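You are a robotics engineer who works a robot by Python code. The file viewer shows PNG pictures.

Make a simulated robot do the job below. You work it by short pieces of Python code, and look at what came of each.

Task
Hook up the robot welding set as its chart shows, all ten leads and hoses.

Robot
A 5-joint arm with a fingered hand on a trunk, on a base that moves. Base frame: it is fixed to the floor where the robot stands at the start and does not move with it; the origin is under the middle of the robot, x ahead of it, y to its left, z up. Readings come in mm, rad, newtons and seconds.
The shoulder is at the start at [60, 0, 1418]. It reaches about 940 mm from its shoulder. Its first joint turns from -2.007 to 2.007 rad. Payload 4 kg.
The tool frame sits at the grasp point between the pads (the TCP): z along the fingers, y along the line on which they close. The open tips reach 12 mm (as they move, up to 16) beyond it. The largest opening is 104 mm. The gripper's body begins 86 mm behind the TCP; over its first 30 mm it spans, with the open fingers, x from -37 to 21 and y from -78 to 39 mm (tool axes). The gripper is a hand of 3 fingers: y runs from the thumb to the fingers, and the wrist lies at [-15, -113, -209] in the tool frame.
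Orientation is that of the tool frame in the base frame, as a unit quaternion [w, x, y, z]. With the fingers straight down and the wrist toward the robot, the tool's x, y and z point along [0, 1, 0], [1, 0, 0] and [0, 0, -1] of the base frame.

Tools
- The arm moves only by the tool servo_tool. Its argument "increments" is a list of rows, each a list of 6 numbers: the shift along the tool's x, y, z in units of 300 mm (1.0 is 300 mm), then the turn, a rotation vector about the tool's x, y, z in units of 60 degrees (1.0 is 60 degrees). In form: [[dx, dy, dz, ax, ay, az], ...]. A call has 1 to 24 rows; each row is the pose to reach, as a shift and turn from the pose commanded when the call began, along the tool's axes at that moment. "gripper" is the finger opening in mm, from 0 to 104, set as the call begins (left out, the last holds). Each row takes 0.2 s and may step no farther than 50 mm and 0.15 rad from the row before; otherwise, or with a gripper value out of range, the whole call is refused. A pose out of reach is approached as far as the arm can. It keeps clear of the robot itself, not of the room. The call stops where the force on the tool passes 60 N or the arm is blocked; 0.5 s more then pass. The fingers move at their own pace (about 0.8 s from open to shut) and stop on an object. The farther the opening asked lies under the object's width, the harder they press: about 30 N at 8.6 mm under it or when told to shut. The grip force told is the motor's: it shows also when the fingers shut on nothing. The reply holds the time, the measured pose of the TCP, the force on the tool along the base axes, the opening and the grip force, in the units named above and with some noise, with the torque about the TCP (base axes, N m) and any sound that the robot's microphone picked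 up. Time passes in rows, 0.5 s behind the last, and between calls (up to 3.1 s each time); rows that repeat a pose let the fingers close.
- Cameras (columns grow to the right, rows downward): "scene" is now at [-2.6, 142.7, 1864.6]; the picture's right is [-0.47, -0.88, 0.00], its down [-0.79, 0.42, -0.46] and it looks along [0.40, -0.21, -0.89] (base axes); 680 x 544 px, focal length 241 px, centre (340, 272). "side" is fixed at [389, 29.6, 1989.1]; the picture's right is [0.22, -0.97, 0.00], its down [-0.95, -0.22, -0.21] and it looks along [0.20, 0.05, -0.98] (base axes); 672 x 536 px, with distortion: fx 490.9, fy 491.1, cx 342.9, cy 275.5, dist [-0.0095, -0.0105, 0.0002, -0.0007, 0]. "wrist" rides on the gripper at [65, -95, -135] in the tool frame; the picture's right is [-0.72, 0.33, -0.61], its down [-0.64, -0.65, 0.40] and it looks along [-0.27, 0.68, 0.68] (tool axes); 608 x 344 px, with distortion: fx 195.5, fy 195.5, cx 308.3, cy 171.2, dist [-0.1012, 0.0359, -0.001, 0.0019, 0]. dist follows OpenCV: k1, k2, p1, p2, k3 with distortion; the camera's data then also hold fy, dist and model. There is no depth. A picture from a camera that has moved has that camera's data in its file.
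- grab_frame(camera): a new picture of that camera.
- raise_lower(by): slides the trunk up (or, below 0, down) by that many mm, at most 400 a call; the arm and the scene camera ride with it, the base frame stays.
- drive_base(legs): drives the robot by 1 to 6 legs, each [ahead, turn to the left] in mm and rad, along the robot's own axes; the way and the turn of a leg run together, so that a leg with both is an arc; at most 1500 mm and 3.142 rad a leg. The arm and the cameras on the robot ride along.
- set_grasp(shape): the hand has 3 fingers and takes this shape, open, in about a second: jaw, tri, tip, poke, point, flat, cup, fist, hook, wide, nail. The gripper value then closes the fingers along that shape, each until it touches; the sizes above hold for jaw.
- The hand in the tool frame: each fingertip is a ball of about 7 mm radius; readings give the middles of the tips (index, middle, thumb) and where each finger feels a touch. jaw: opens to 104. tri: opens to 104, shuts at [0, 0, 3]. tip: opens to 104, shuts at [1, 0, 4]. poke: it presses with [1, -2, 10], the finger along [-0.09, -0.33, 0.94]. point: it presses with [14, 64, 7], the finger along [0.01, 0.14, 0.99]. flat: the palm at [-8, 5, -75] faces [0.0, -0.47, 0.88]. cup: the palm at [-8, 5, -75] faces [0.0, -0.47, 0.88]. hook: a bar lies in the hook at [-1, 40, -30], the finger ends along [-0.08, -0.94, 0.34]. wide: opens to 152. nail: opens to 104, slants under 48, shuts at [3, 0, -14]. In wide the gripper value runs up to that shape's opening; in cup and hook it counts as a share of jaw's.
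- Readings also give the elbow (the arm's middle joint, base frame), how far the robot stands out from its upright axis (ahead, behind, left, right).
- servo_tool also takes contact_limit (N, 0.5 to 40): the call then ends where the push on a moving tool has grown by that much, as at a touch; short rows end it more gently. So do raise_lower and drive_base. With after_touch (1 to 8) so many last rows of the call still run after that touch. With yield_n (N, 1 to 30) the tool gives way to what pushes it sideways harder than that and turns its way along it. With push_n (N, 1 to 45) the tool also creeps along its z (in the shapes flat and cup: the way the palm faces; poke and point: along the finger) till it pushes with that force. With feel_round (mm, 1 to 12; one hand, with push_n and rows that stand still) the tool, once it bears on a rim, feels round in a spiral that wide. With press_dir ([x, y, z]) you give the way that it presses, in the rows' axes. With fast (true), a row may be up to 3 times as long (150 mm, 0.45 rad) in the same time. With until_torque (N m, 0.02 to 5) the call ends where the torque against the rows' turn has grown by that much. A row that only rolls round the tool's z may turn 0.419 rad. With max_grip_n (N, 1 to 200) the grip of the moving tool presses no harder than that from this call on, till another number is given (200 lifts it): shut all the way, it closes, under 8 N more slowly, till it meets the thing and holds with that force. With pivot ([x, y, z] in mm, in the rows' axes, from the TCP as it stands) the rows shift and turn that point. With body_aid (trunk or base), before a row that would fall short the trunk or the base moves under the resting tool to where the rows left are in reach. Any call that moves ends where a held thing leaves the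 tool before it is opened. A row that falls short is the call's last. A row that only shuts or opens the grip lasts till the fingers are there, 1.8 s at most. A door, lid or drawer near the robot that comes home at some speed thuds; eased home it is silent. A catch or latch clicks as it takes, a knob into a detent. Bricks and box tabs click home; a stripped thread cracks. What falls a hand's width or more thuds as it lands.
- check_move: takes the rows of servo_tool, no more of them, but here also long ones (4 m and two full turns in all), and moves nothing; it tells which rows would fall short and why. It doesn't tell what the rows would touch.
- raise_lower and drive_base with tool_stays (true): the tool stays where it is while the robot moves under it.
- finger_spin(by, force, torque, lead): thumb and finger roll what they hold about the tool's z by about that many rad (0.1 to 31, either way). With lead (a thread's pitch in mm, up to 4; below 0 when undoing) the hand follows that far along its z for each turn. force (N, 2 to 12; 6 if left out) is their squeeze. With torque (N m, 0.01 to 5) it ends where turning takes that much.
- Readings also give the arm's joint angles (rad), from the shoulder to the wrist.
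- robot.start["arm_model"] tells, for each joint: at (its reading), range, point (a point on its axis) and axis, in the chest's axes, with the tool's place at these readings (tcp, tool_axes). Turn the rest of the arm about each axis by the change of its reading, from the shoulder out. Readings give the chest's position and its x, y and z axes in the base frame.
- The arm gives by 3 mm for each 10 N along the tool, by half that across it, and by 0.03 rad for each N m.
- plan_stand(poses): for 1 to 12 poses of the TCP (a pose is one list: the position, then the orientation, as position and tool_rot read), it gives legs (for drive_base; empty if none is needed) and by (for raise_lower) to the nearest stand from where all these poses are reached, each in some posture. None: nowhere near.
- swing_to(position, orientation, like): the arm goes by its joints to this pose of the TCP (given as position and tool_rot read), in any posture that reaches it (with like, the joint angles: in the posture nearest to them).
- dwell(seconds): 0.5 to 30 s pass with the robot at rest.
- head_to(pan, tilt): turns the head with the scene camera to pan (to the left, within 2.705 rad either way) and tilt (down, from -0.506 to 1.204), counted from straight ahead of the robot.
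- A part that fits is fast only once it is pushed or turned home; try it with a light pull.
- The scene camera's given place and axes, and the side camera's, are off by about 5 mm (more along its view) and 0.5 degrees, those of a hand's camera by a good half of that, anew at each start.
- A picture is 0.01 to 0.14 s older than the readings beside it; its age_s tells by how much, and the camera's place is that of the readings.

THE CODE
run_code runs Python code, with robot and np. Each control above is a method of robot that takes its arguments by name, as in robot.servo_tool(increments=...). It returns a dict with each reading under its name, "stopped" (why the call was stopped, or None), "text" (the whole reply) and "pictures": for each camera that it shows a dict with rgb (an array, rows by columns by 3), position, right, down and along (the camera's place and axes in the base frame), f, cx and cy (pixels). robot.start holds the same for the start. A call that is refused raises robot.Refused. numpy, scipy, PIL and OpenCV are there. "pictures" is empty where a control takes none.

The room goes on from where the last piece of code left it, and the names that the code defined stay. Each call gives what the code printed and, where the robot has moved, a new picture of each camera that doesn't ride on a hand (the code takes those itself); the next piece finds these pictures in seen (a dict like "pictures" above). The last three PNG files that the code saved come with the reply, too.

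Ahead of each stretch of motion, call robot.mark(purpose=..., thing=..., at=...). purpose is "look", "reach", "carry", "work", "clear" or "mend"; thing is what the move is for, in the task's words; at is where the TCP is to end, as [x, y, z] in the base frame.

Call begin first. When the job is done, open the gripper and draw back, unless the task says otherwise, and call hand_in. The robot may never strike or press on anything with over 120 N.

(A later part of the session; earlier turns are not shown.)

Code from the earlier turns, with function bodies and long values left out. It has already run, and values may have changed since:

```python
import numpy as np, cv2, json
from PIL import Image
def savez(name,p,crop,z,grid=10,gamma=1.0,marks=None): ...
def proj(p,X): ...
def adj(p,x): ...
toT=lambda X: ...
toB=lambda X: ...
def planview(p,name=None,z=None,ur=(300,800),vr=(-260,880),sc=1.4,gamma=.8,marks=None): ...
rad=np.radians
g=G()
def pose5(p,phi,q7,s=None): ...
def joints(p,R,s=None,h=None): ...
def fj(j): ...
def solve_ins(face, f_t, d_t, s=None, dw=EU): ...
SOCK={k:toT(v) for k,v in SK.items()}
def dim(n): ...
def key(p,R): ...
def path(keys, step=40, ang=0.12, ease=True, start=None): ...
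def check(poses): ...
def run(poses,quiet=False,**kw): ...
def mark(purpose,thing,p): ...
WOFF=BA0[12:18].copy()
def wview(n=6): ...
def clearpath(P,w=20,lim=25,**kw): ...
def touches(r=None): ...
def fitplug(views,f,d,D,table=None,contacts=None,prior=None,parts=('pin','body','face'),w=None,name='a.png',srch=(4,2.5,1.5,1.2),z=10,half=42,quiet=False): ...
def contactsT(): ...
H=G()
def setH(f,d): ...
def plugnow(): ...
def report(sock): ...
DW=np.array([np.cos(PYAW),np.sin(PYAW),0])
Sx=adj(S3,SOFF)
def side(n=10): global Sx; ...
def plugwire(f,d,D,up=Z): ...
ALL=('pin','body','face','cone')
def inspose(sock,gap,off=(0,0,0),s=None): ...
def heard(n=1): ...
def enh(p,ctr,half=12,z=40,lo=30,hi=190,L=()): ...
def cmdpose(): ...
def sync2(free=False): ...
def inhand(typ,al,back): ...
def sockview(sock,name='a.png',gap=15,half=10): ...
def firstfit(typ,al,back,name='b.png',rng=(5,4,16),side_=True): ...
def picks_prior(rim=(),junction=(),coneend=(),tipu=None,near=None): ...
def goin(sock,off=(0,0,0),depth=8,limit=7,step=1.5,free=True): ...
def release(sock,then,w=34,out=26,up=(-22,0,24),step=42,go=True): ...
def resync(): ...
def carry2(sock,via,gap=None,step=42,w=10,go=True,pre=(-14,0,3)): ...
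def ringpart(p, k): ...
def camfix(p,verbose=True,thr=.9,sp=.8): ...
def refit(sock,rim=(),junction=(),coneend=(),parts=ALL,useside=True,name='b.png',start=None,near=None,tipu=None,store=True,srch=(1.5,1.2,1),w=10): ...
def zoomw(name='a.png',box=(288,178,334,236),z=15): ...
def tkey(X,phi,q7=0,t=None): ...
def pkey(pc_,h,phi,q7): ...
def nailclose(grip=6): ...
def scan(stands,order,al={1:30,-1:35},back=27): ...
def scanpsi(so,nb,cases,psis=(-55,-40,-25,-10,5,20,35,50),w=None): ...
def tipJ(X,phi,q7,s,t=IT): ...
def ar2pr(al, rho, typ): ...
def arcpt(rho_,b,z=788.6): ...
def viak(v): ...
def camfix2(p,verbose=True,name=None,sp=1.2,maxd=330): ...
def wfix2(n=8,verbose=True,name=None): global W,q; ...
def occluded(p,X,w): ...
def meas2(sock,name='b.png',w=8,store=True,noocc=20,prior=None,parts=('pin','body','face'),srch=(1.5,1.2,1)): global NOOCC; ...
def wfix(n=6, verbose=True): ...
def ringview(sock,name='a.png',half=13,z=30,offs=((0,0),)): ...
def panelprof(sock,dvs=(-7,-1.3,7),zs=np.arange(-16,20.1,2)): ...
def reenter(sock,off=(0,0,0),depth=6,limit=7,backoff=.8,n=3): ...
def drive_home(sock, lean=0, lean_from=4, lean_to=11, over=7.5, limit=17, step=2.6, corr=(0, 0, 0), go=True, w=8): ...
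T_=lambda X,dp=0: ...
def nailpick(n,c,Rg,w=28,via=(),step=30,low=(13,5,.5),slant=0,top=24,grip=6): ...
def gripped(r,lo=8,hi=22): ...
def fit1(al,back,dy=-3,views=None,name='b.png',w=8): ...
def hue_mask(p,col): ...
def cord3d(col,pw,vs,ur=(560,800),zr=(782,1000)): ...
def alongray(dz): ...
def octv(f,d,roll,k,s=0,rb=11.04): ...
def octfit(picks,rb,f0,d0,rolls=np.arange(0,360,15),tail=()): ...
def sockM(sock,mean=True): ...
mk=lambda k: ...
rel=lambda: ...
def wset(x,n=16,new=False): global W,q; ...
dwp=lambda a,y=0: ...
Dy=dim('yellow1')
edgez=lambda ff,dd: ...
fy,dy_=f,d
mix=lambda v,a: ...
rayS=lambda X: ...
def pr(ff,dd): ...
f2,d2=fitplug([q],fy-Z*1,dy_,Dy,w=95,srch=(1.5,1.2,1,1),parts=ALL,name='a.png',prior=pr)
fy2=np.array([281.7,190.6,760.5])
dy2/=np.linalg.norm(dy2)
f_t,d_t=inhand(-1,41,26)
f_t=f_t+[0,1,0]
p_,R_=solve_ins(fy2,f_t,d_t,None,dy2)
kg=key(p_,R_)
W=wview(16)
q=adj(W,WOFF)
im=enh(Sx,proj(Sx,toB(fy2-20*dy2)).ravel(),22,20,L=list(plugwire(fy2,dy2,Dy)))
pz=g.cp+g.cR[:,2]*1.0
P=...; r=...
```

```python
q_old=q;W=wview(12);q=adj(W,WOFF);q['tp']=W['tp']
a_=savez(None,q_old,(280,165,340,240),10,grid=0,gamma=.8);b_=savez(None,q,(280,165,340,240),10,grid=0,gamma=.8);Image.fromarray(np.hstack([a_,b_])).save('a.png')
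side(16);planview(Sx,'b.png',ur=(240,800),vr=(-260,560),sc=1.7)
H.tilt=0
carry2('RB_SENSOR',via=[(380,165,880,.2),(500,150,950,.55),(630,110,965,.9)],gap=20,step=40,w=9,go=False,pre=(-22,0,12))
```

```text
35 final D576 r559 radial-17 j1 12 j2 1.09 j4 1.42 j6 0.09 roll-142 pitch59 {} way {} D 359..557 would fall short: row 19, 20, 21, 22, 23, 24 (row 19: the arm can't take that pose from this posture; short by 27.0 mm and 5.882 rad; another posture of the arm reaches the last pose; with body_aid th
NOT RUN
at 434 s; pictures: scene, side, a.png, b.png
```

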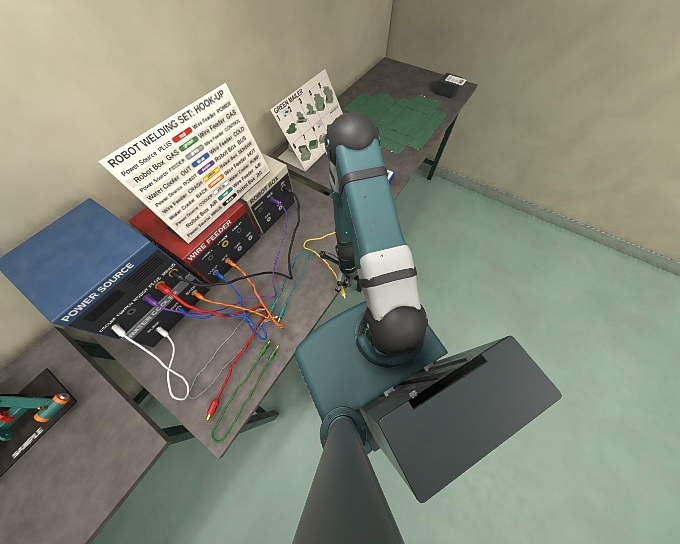

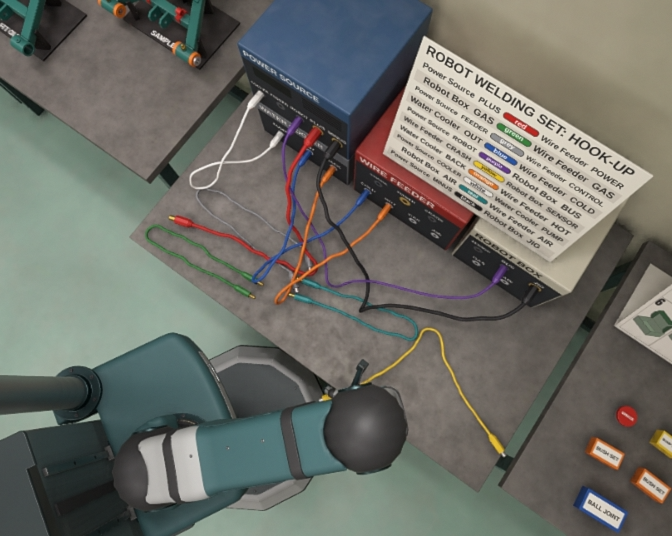

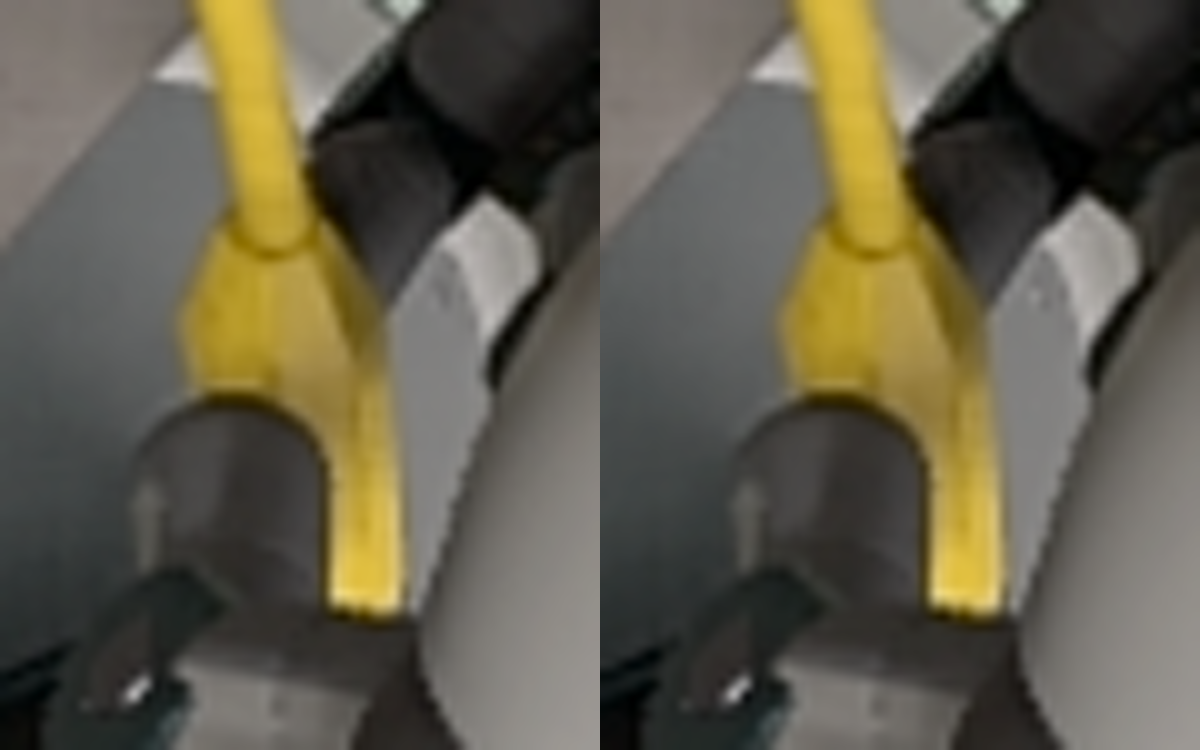

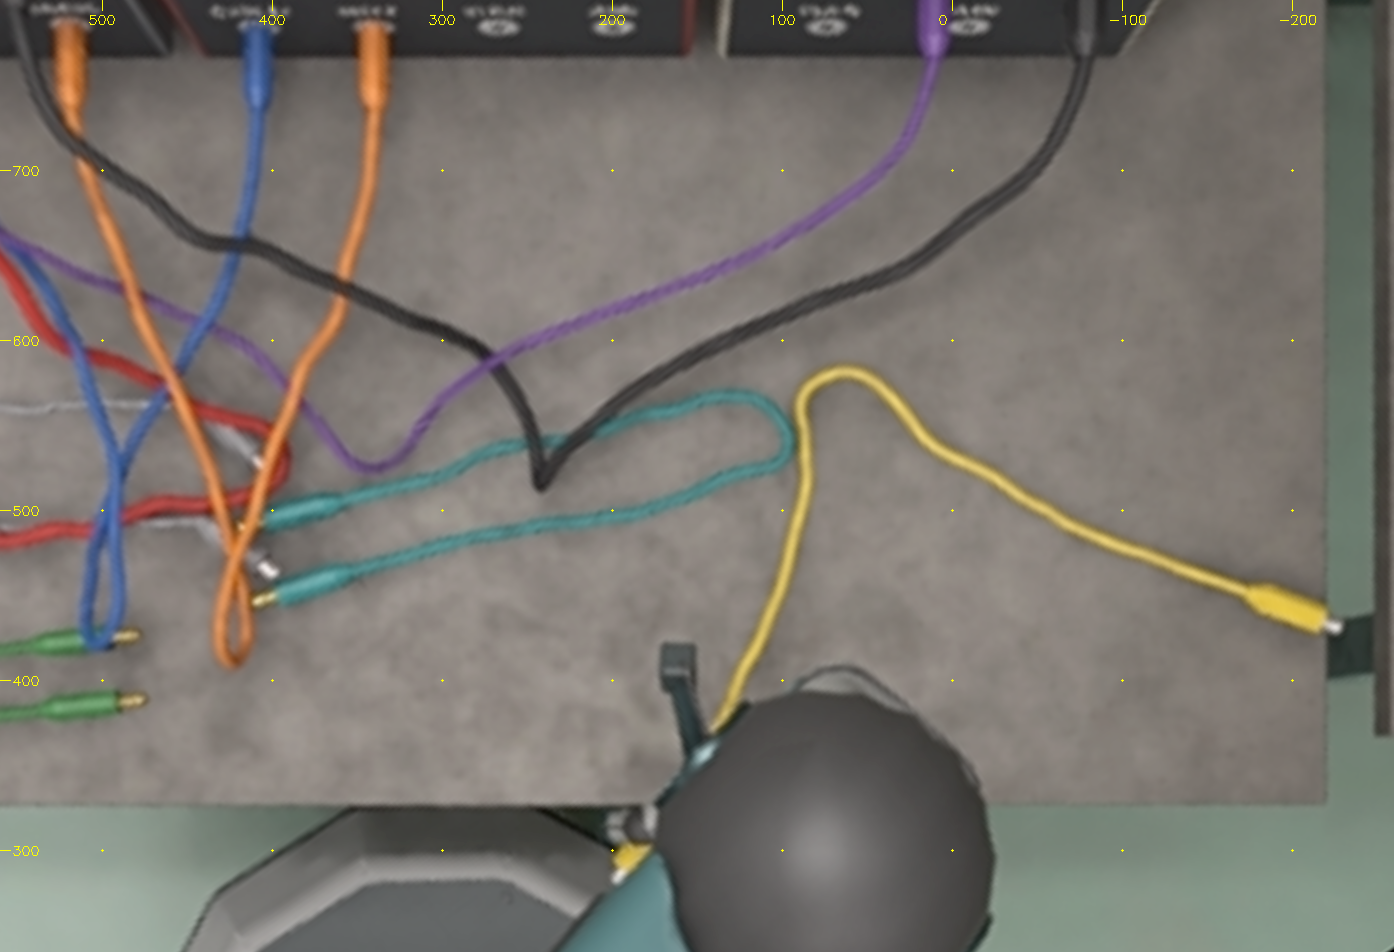

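```python
def carry3(sock,via,gap=None,step=42,w=10,go=True,pre=(-14,0,3),ang=.13,**kw):
    gap=dim(H.n)['pin']+8 if gap is None else gap
    kc=key(g.cp,g.cR);k0=key(*inspose(sock,gap));p1,R1=inspose(sock,0)
    ks=[np.r_[v[:3],kc[3:]*(1-v[3])+k0[3:]*v[3]+[rad(v[4]) if len(v)>4 else 0,0]] for v in via]+[k0+np.r_[pre,0,0],k0]
    P=path(ks,step=step,ang=ang);cw=clearpath(P,w,12);nch=int(np.ceil(len(P)/24));sz=int(np.ceil(len(P)/nch));ck=check(P[:sz]);J=[joints(*x) for x in P]
    ok=all(310<j['D']<695 and abs(j['q7'])<2.95 and abs(j['j6'])<1.9 and j['j1']<rad(76) for j in J)
    print(len(P),'final',fj(joints(p1,R1)),clearpath([(p1,R1)],w,15),'way',cw,'D %d..%d'%(min(j['D'] for j in J),max(j['D'] for j in J)),ok,ck[:22] if ck.startswith('every') else ck[:200])
    if go and ok and ck.startswith('every') and all(v[0]>2 for k,v in cw.items() if k!='table'):
        mark('carry',H.n.rstrip('12')+' lead',P[-1][0]);run(P,**kw);return True
    print('NOT RUN');return False
if carry3('RB_SENSOR',via=[(365,155,925,.2),(480,110,1015,.52),(610,85,1010,.85)],gap=20,step=40,w=9,pre=(-22,0,16),gripper=0,max_grip_n=16):
    print(g.r['fingertips']);wfix();side(24)
    savez('a.png',q,(0,0,608,344),2,grid=20);planview(Sx,'b.png',ur=(240,800),vr=(-300,560),sc=1.6)
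```

```text
33 final D576 r559 radial-17 j1 12 j2 1.09 j4 1.42 j6 0.09 roll-142 pitch59 {} way {} D 351..557 True every row is in reach

t 438.4 p [ 486.3  108.7 1017.1] F [0.4 0.6 0.1] open 7.9 grip 15.5 stop None ['stops so far: 1'] touch [[0.4, 7.3, -8.3], None, [-1.6, -9.0, -10.0]]
t 442.0 p [733.8  92.5 908.9] F [-0.3  0.2 -0.6] open 8.0 grip 16.6 stop None ['stops so far: 1'] touch [[1.3, 6.5, -9.0], None, [0.6, -10.0, -10.1]]
   off [ 3.  -0.7 -0.2] [-0.03 -0.22  0.04]
[[3.0, 11.3, -13.4], [-9.3, -3.1, -58.0], [3.1, -14.5, -13.8]]
camfix rings 3 (2 part) labels 2 [ 1.4  -0.53 -0.52] sd [0.22 0.21 0.23] max res 0.6
at 442 s; pictures: scene, side, a.png, b.png
```

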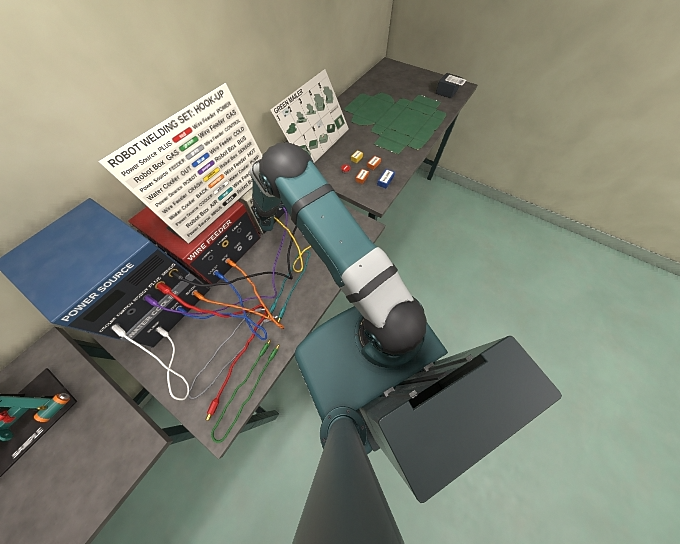

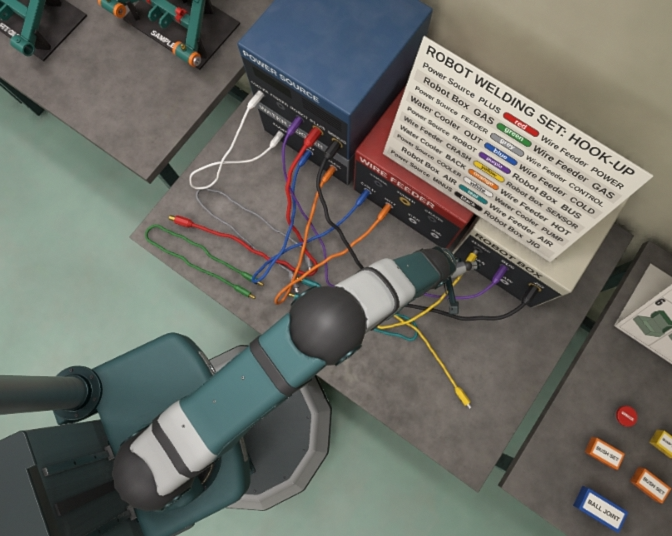

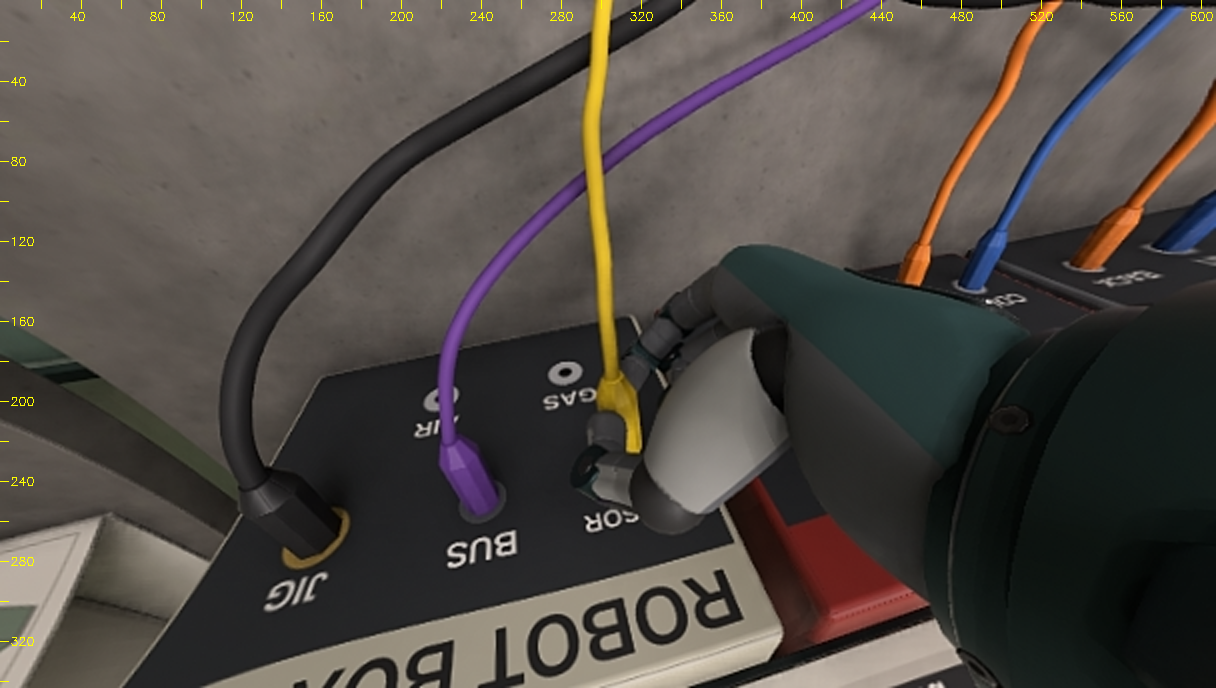

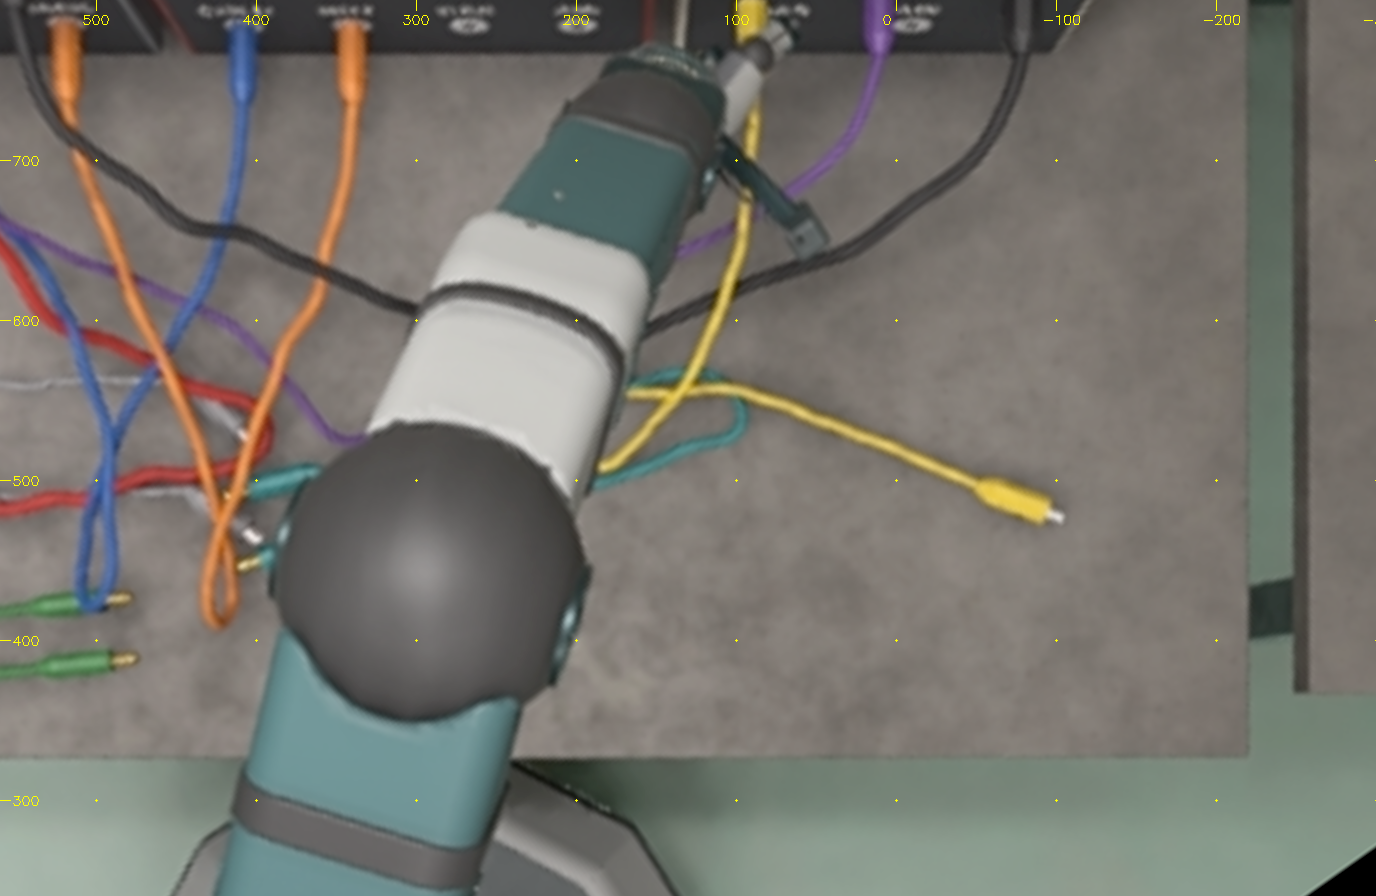

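```python
wfix(16);side(32);f,d=plugnow()
NOOCC=14;f2,d2=fitplug([q,Sx],f,d,Dy,contacts=contactsT(),w=9,srch=(2,1.5,1.2,1),parts=ALL,name='b.png');NOOCC=0
print((g.R.T@(f2-g.p)).round(1),(g.R.T@d2).round(3),'tip',(f2+12*d2-SOCK['RB_SENSOR']).round(1))
zoomw('a.png',(288,178,334,236),15);sockview('RB_SENSOR','c.png',gap=18,half=14)
```

```text
camfix rings 3 (2 part) labels 2 [ 1.4  -0.53 -0.53] sd [0.22 0.21 0.23] max res 0.6
face [750.3  99.7 916.5] heading 2.5 pitch 3.8 rb 8.5 n [24, 31] rms 0.51 sd [0.4 0.3 1.2 0.5 2.1 0.1]
[-18.4  -4.3   5.1] [-0.776 -0.108  0.622] tip [-5.1  2.   3. ]
at 442 s; pictures: b.png, a.png, c.png
```

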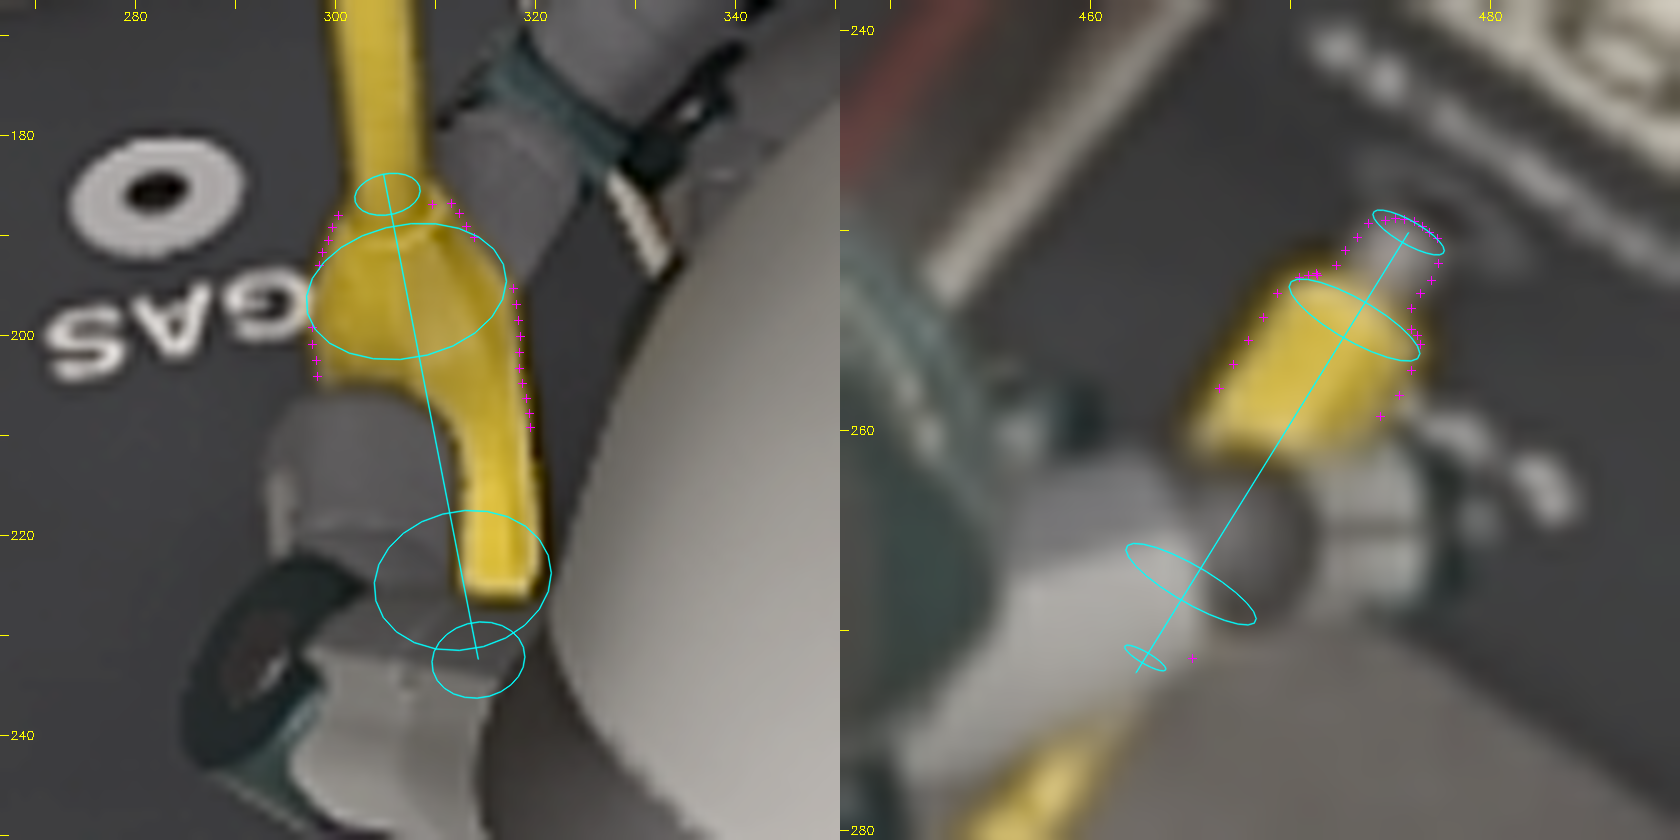

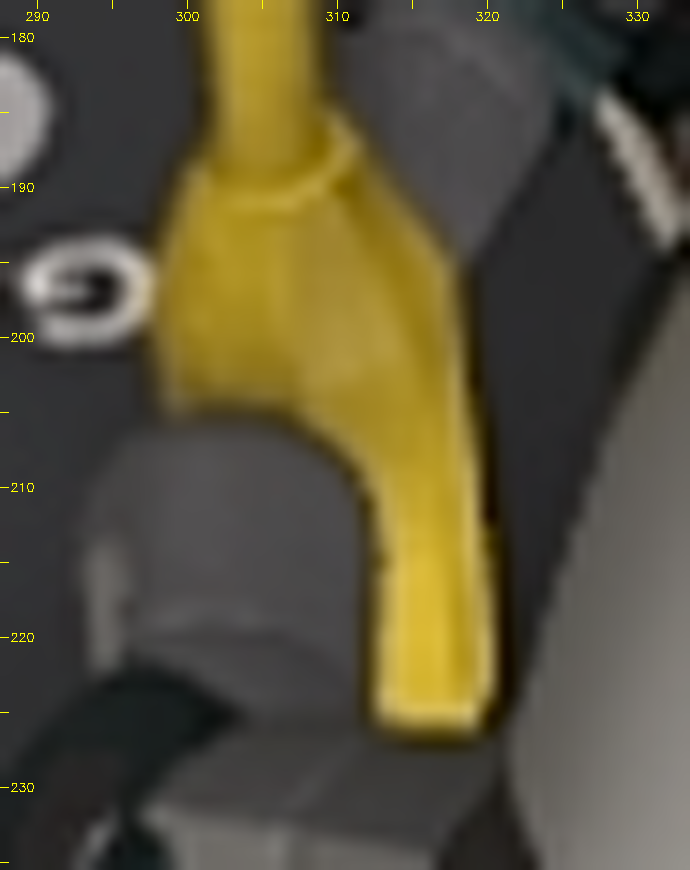

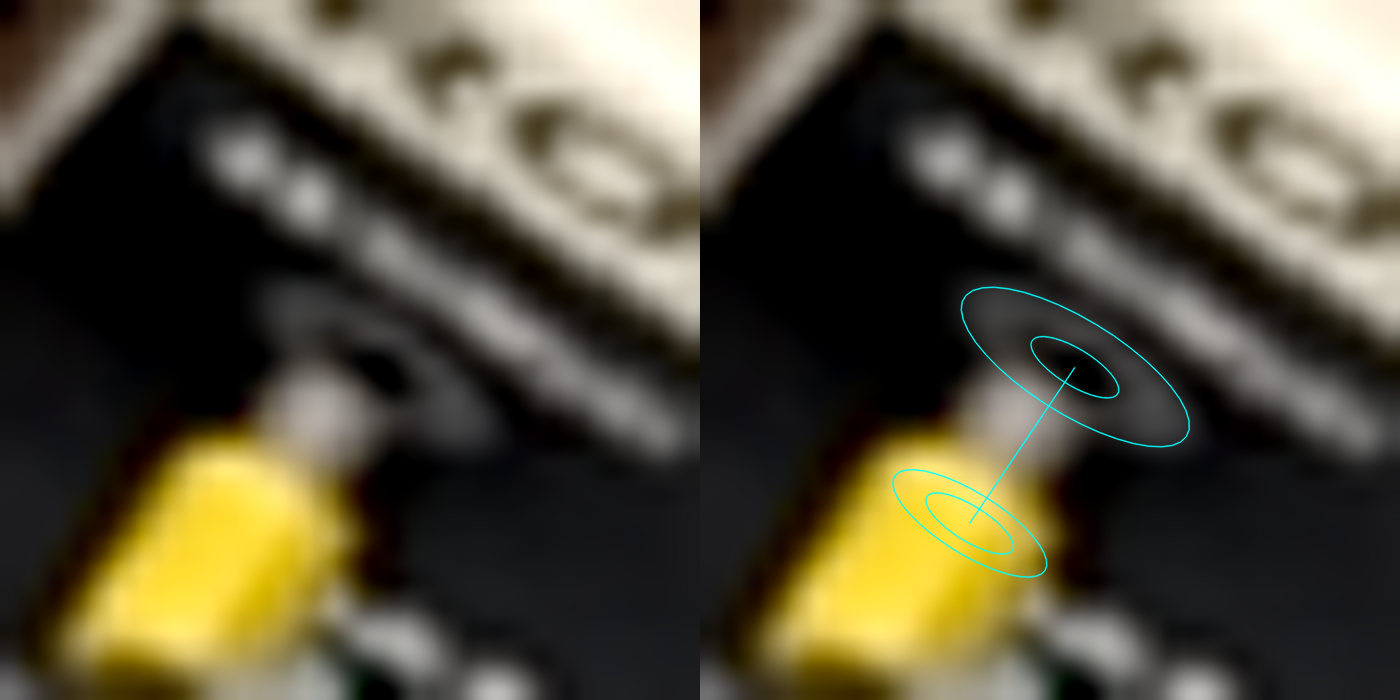

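```python
NOOCC=14
f3,d3=refit('RB_SENSOR',coneend=[(305.5,191.2),(309.3,189.5),(310.5,186.8),(300.3,188.5)],junction=[(297.6,197),(317.8,195.5)],start=(f2,d2),store=False,w=9)
f4,d4=refit('RB_SENSOR',coneend=[(305.5,191.2),(309.3,189.5),(310.5,186.8),(300.3,188.5)],junction=[(297.6,197),(317.8,195.5)],rim=[(320.2,222.5),(319,225.3)],start=(f2,d2),store=False,w=9,name='a.png')
NOOCC=0
print('cam ray',((f2-toT(q['position']))/np.linalg.norm(f2-toT(q['position']))).round(2))
```

```text
face [750.4  99.6 915.9] heading 2.2 pitch 2.7 rb 8.5 n [24, 31] rms 0.57 sd [0.4 0.2 0.9 0.5 1.5 0.1]
  tip [-5.   1.8  2.2] in hand [-18.2  -3.9   5.5] [-0.767 -0.093  0.635]
face [750.7  99.3 913.9] heading 1.5 pitch 0.1 rb 8.6 n [26, 31] rms 0.63 sd [0.5 0.2 0.8 0.4 1.  0.1]
  tip [-4.7  1.3 -0.4] in hand [-17.6  -2.3   6.7] [-0.747 -0.062  0.662]
cam ray [ 0.8   0.09 -0.6 ]
at 442 s; pictures: b.png, a.png
```

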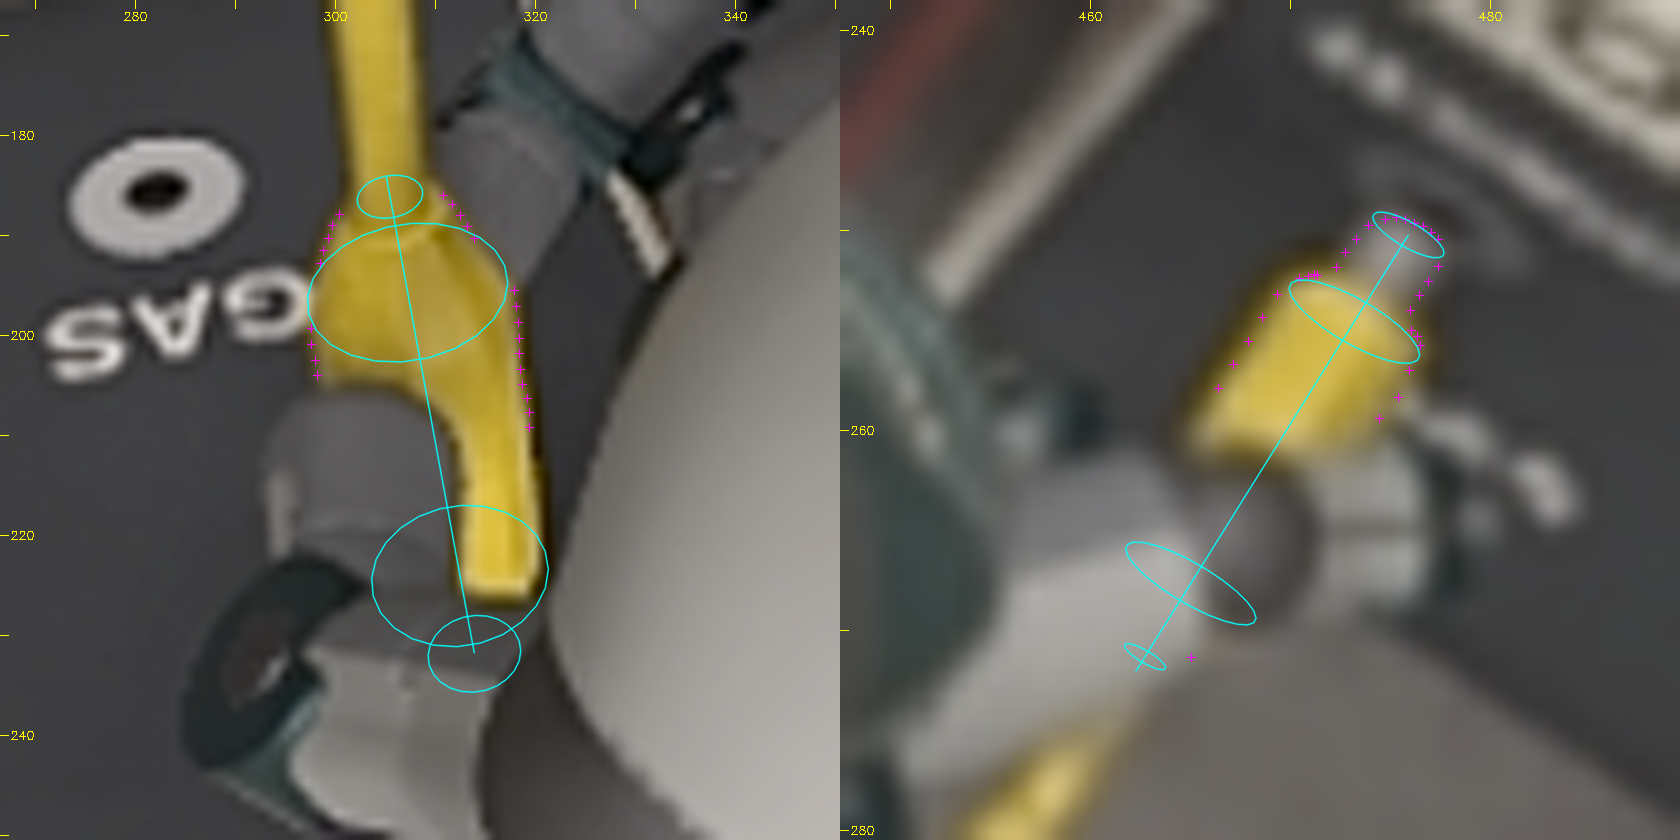

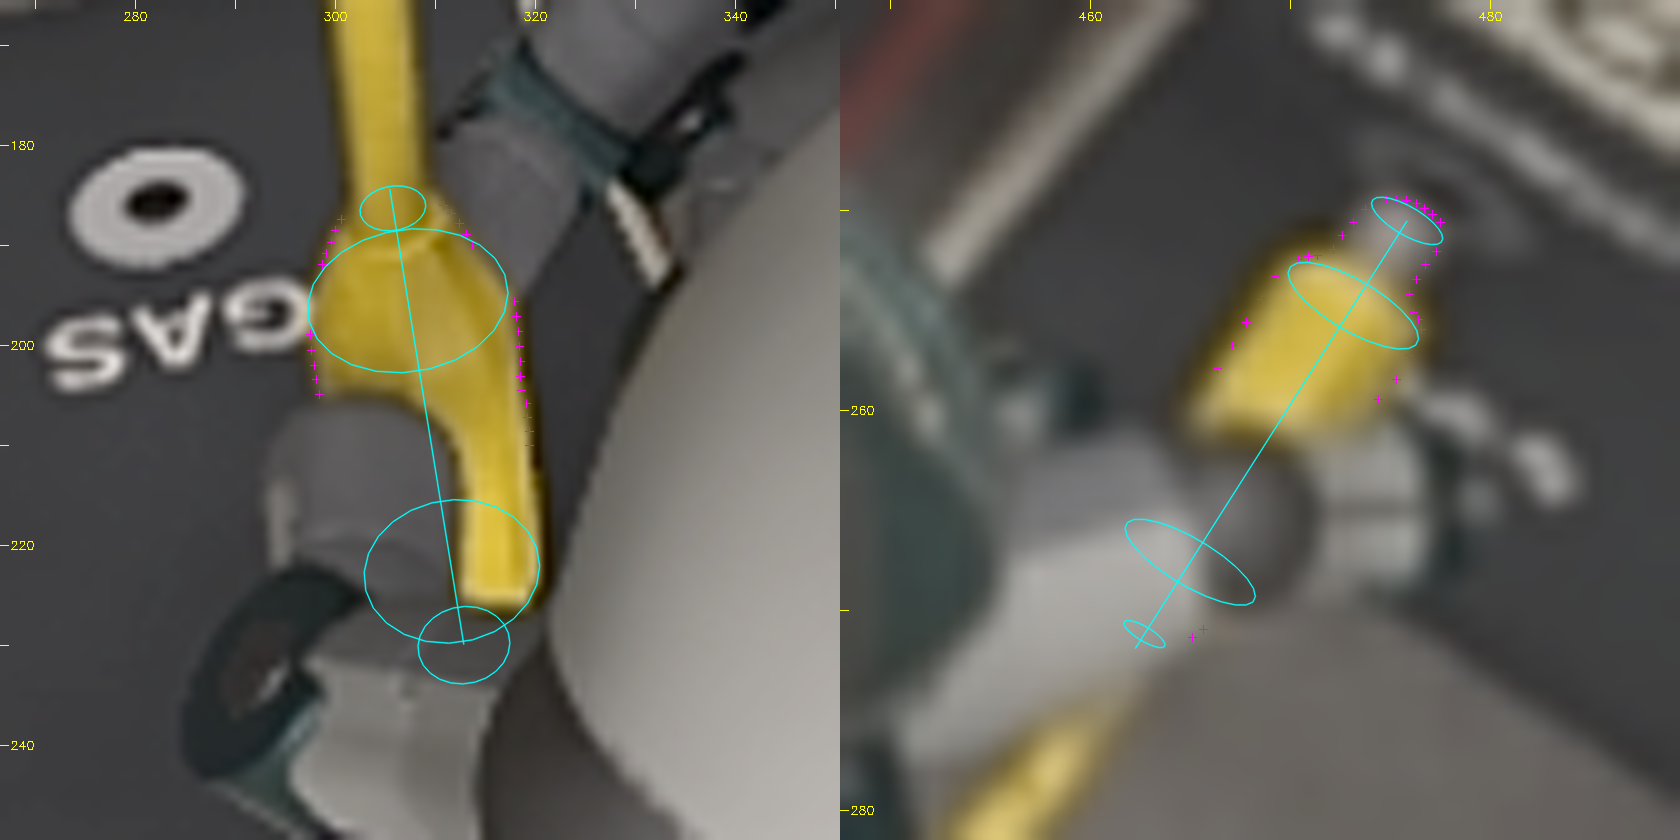

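```python
ff=f4*.75+f3*.25;dd=d4*.75+d3*.25;setH(ff,dd/np.linalg.norm(dd));H.tilt=0
r=goin('RB_SENSOR',depth=6.5,limit=6)
side(24);sockM('RB_SENSOR');print(touches());sockview('RB_SENSOR','c.png',gap=6,half=14);zoomw('a.png',(288,178,334,236),12)
```

```text
t 443.8 p [742.4  92.8 911.1] F [-2.2  0.8 -1.1] open 8.4 grip 16.5 stop None ['stops so far: 1'] touch [[0.7, 6.2, -7.9], None, [0.8, -10.1, -11.0]]
   off [-1.8 -0.5  1.8] [-0.12  0.11  0.23]
tip-socket [4.6 0.7 1. ] face gap 7.4 yaw 0.2 pitch -0.1
defl [-1.9  0.6  1.1] []
F [-2.2  0.8 -1.1] M at socket [-0.003  0.002 -0.026] [[3.0, 11.3, -13.4], [-9.3, -3.1, -58.0], [3.1, -14.5, -13.8]]
[array([ 0.7,  6.2, -7.9]), None, array([  0.8, -10.1, -11. ])]
at 444 s; pictures: scene, side, c.png, a.png
```

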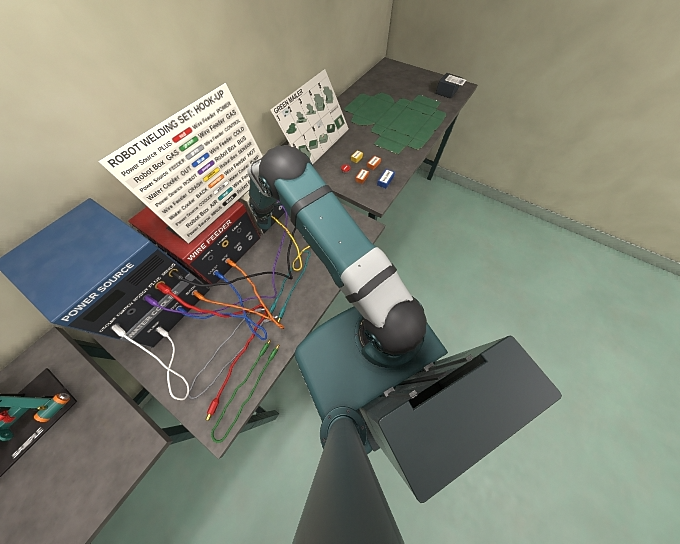

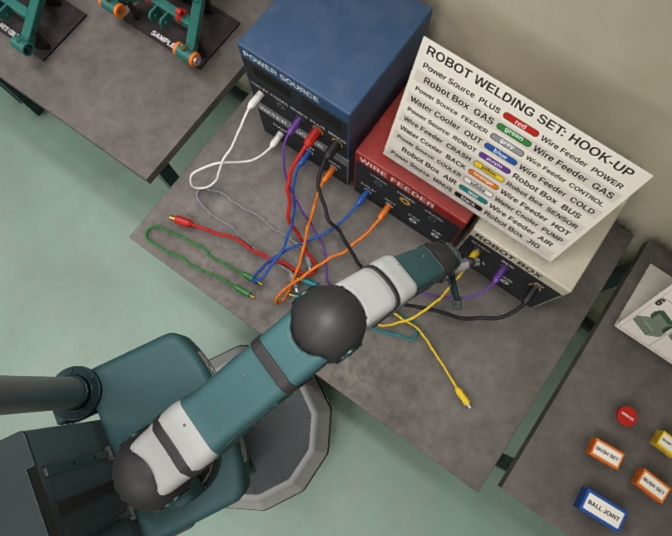

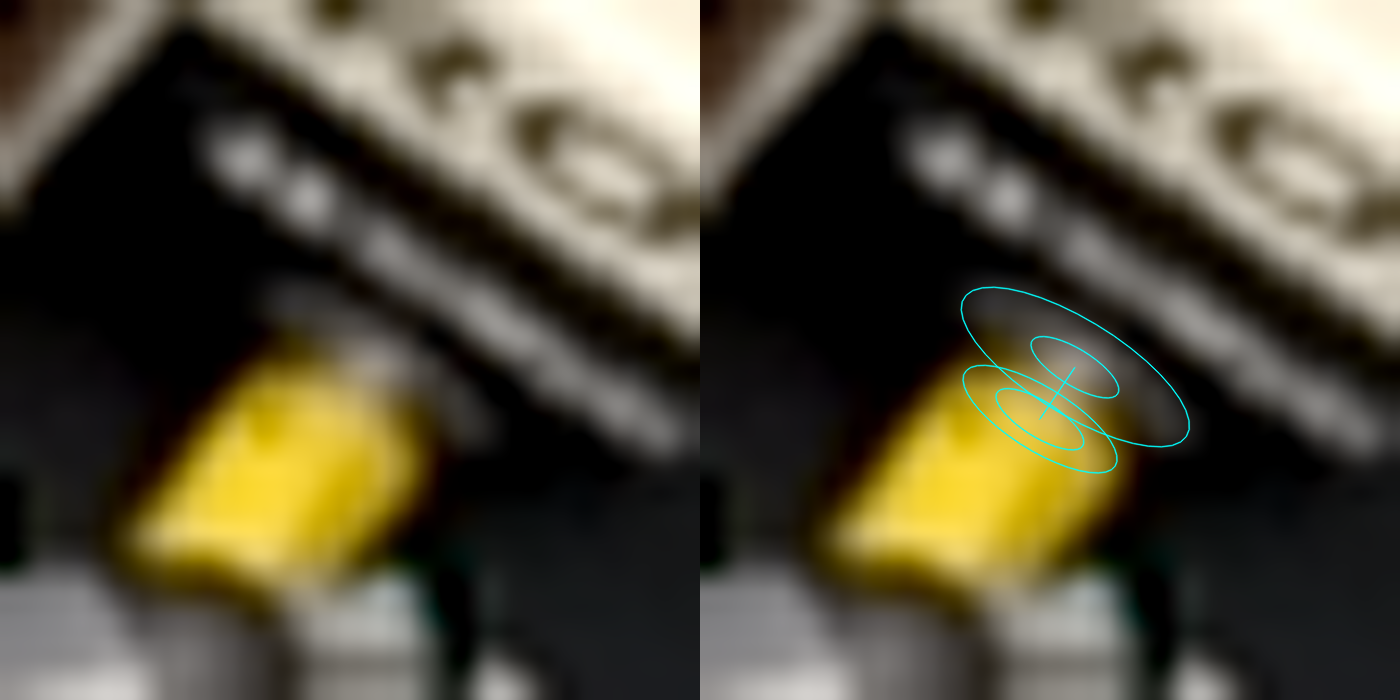

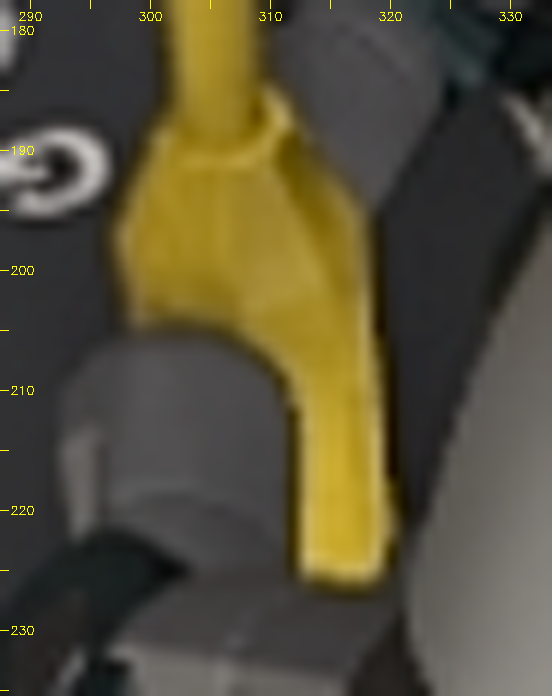

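```python
def drive2(sock,limit=17,**kw):
    P=drive_home(sock,go=False,**kw);pc=np.mean([t for t in (touches()[0],touches()[2]) if t is not None],0);back=(H.f-pc)@H.d;pc=H.f-back*H.d
    mark('work',H.n.rstrip('12')+' lead',P[-1][0]);r=run(P,gripper=0,max_grip_n=200,contact_limit=limit)
    if r['stopped']:sync2()
    H.d=g.R.T@DW;H.f=pc+back*H.d;wfix(verbose=False);report(sock);sockM(sock);print(heard());return r
r=drive2('RB_SENSOR',over=7,step=2.3)
side(24);sockview('RB_SENSOR','c.png',gap=0,half=14)
```

```text
gap 7.4 back 24.3 corr [0. 0. 0.] rows 6 end clear {'RB': (19.3, 18, 0)}
t 445.3 p [749.5  94.3 910.5] F [-14.1  -1.1  -1.4] open 7.9 grip 29.9 stop None ['heard: snap', 'stops so far: 1'] touch [[1.2, 6.0, -8.8], None, [2.2, -10.0, -9.4]]
   off [-7.2  0.9  1.2] [0.17 0.31 0.16]
tip-socket [12.7  1.1  0.5] face gap -0.7 yaw 0.0 pitch 0.0
F [-14.1  -1.1  -1.4] M at socket [-0.001 -0.098  0.093] [[4.0, 11.1, -13.0], [-9.3, -3.1, -58.0], [4.2, -14.9, -13.6]]
['heard: snap']
at 445 s; pictures: scene, side, c.png
```

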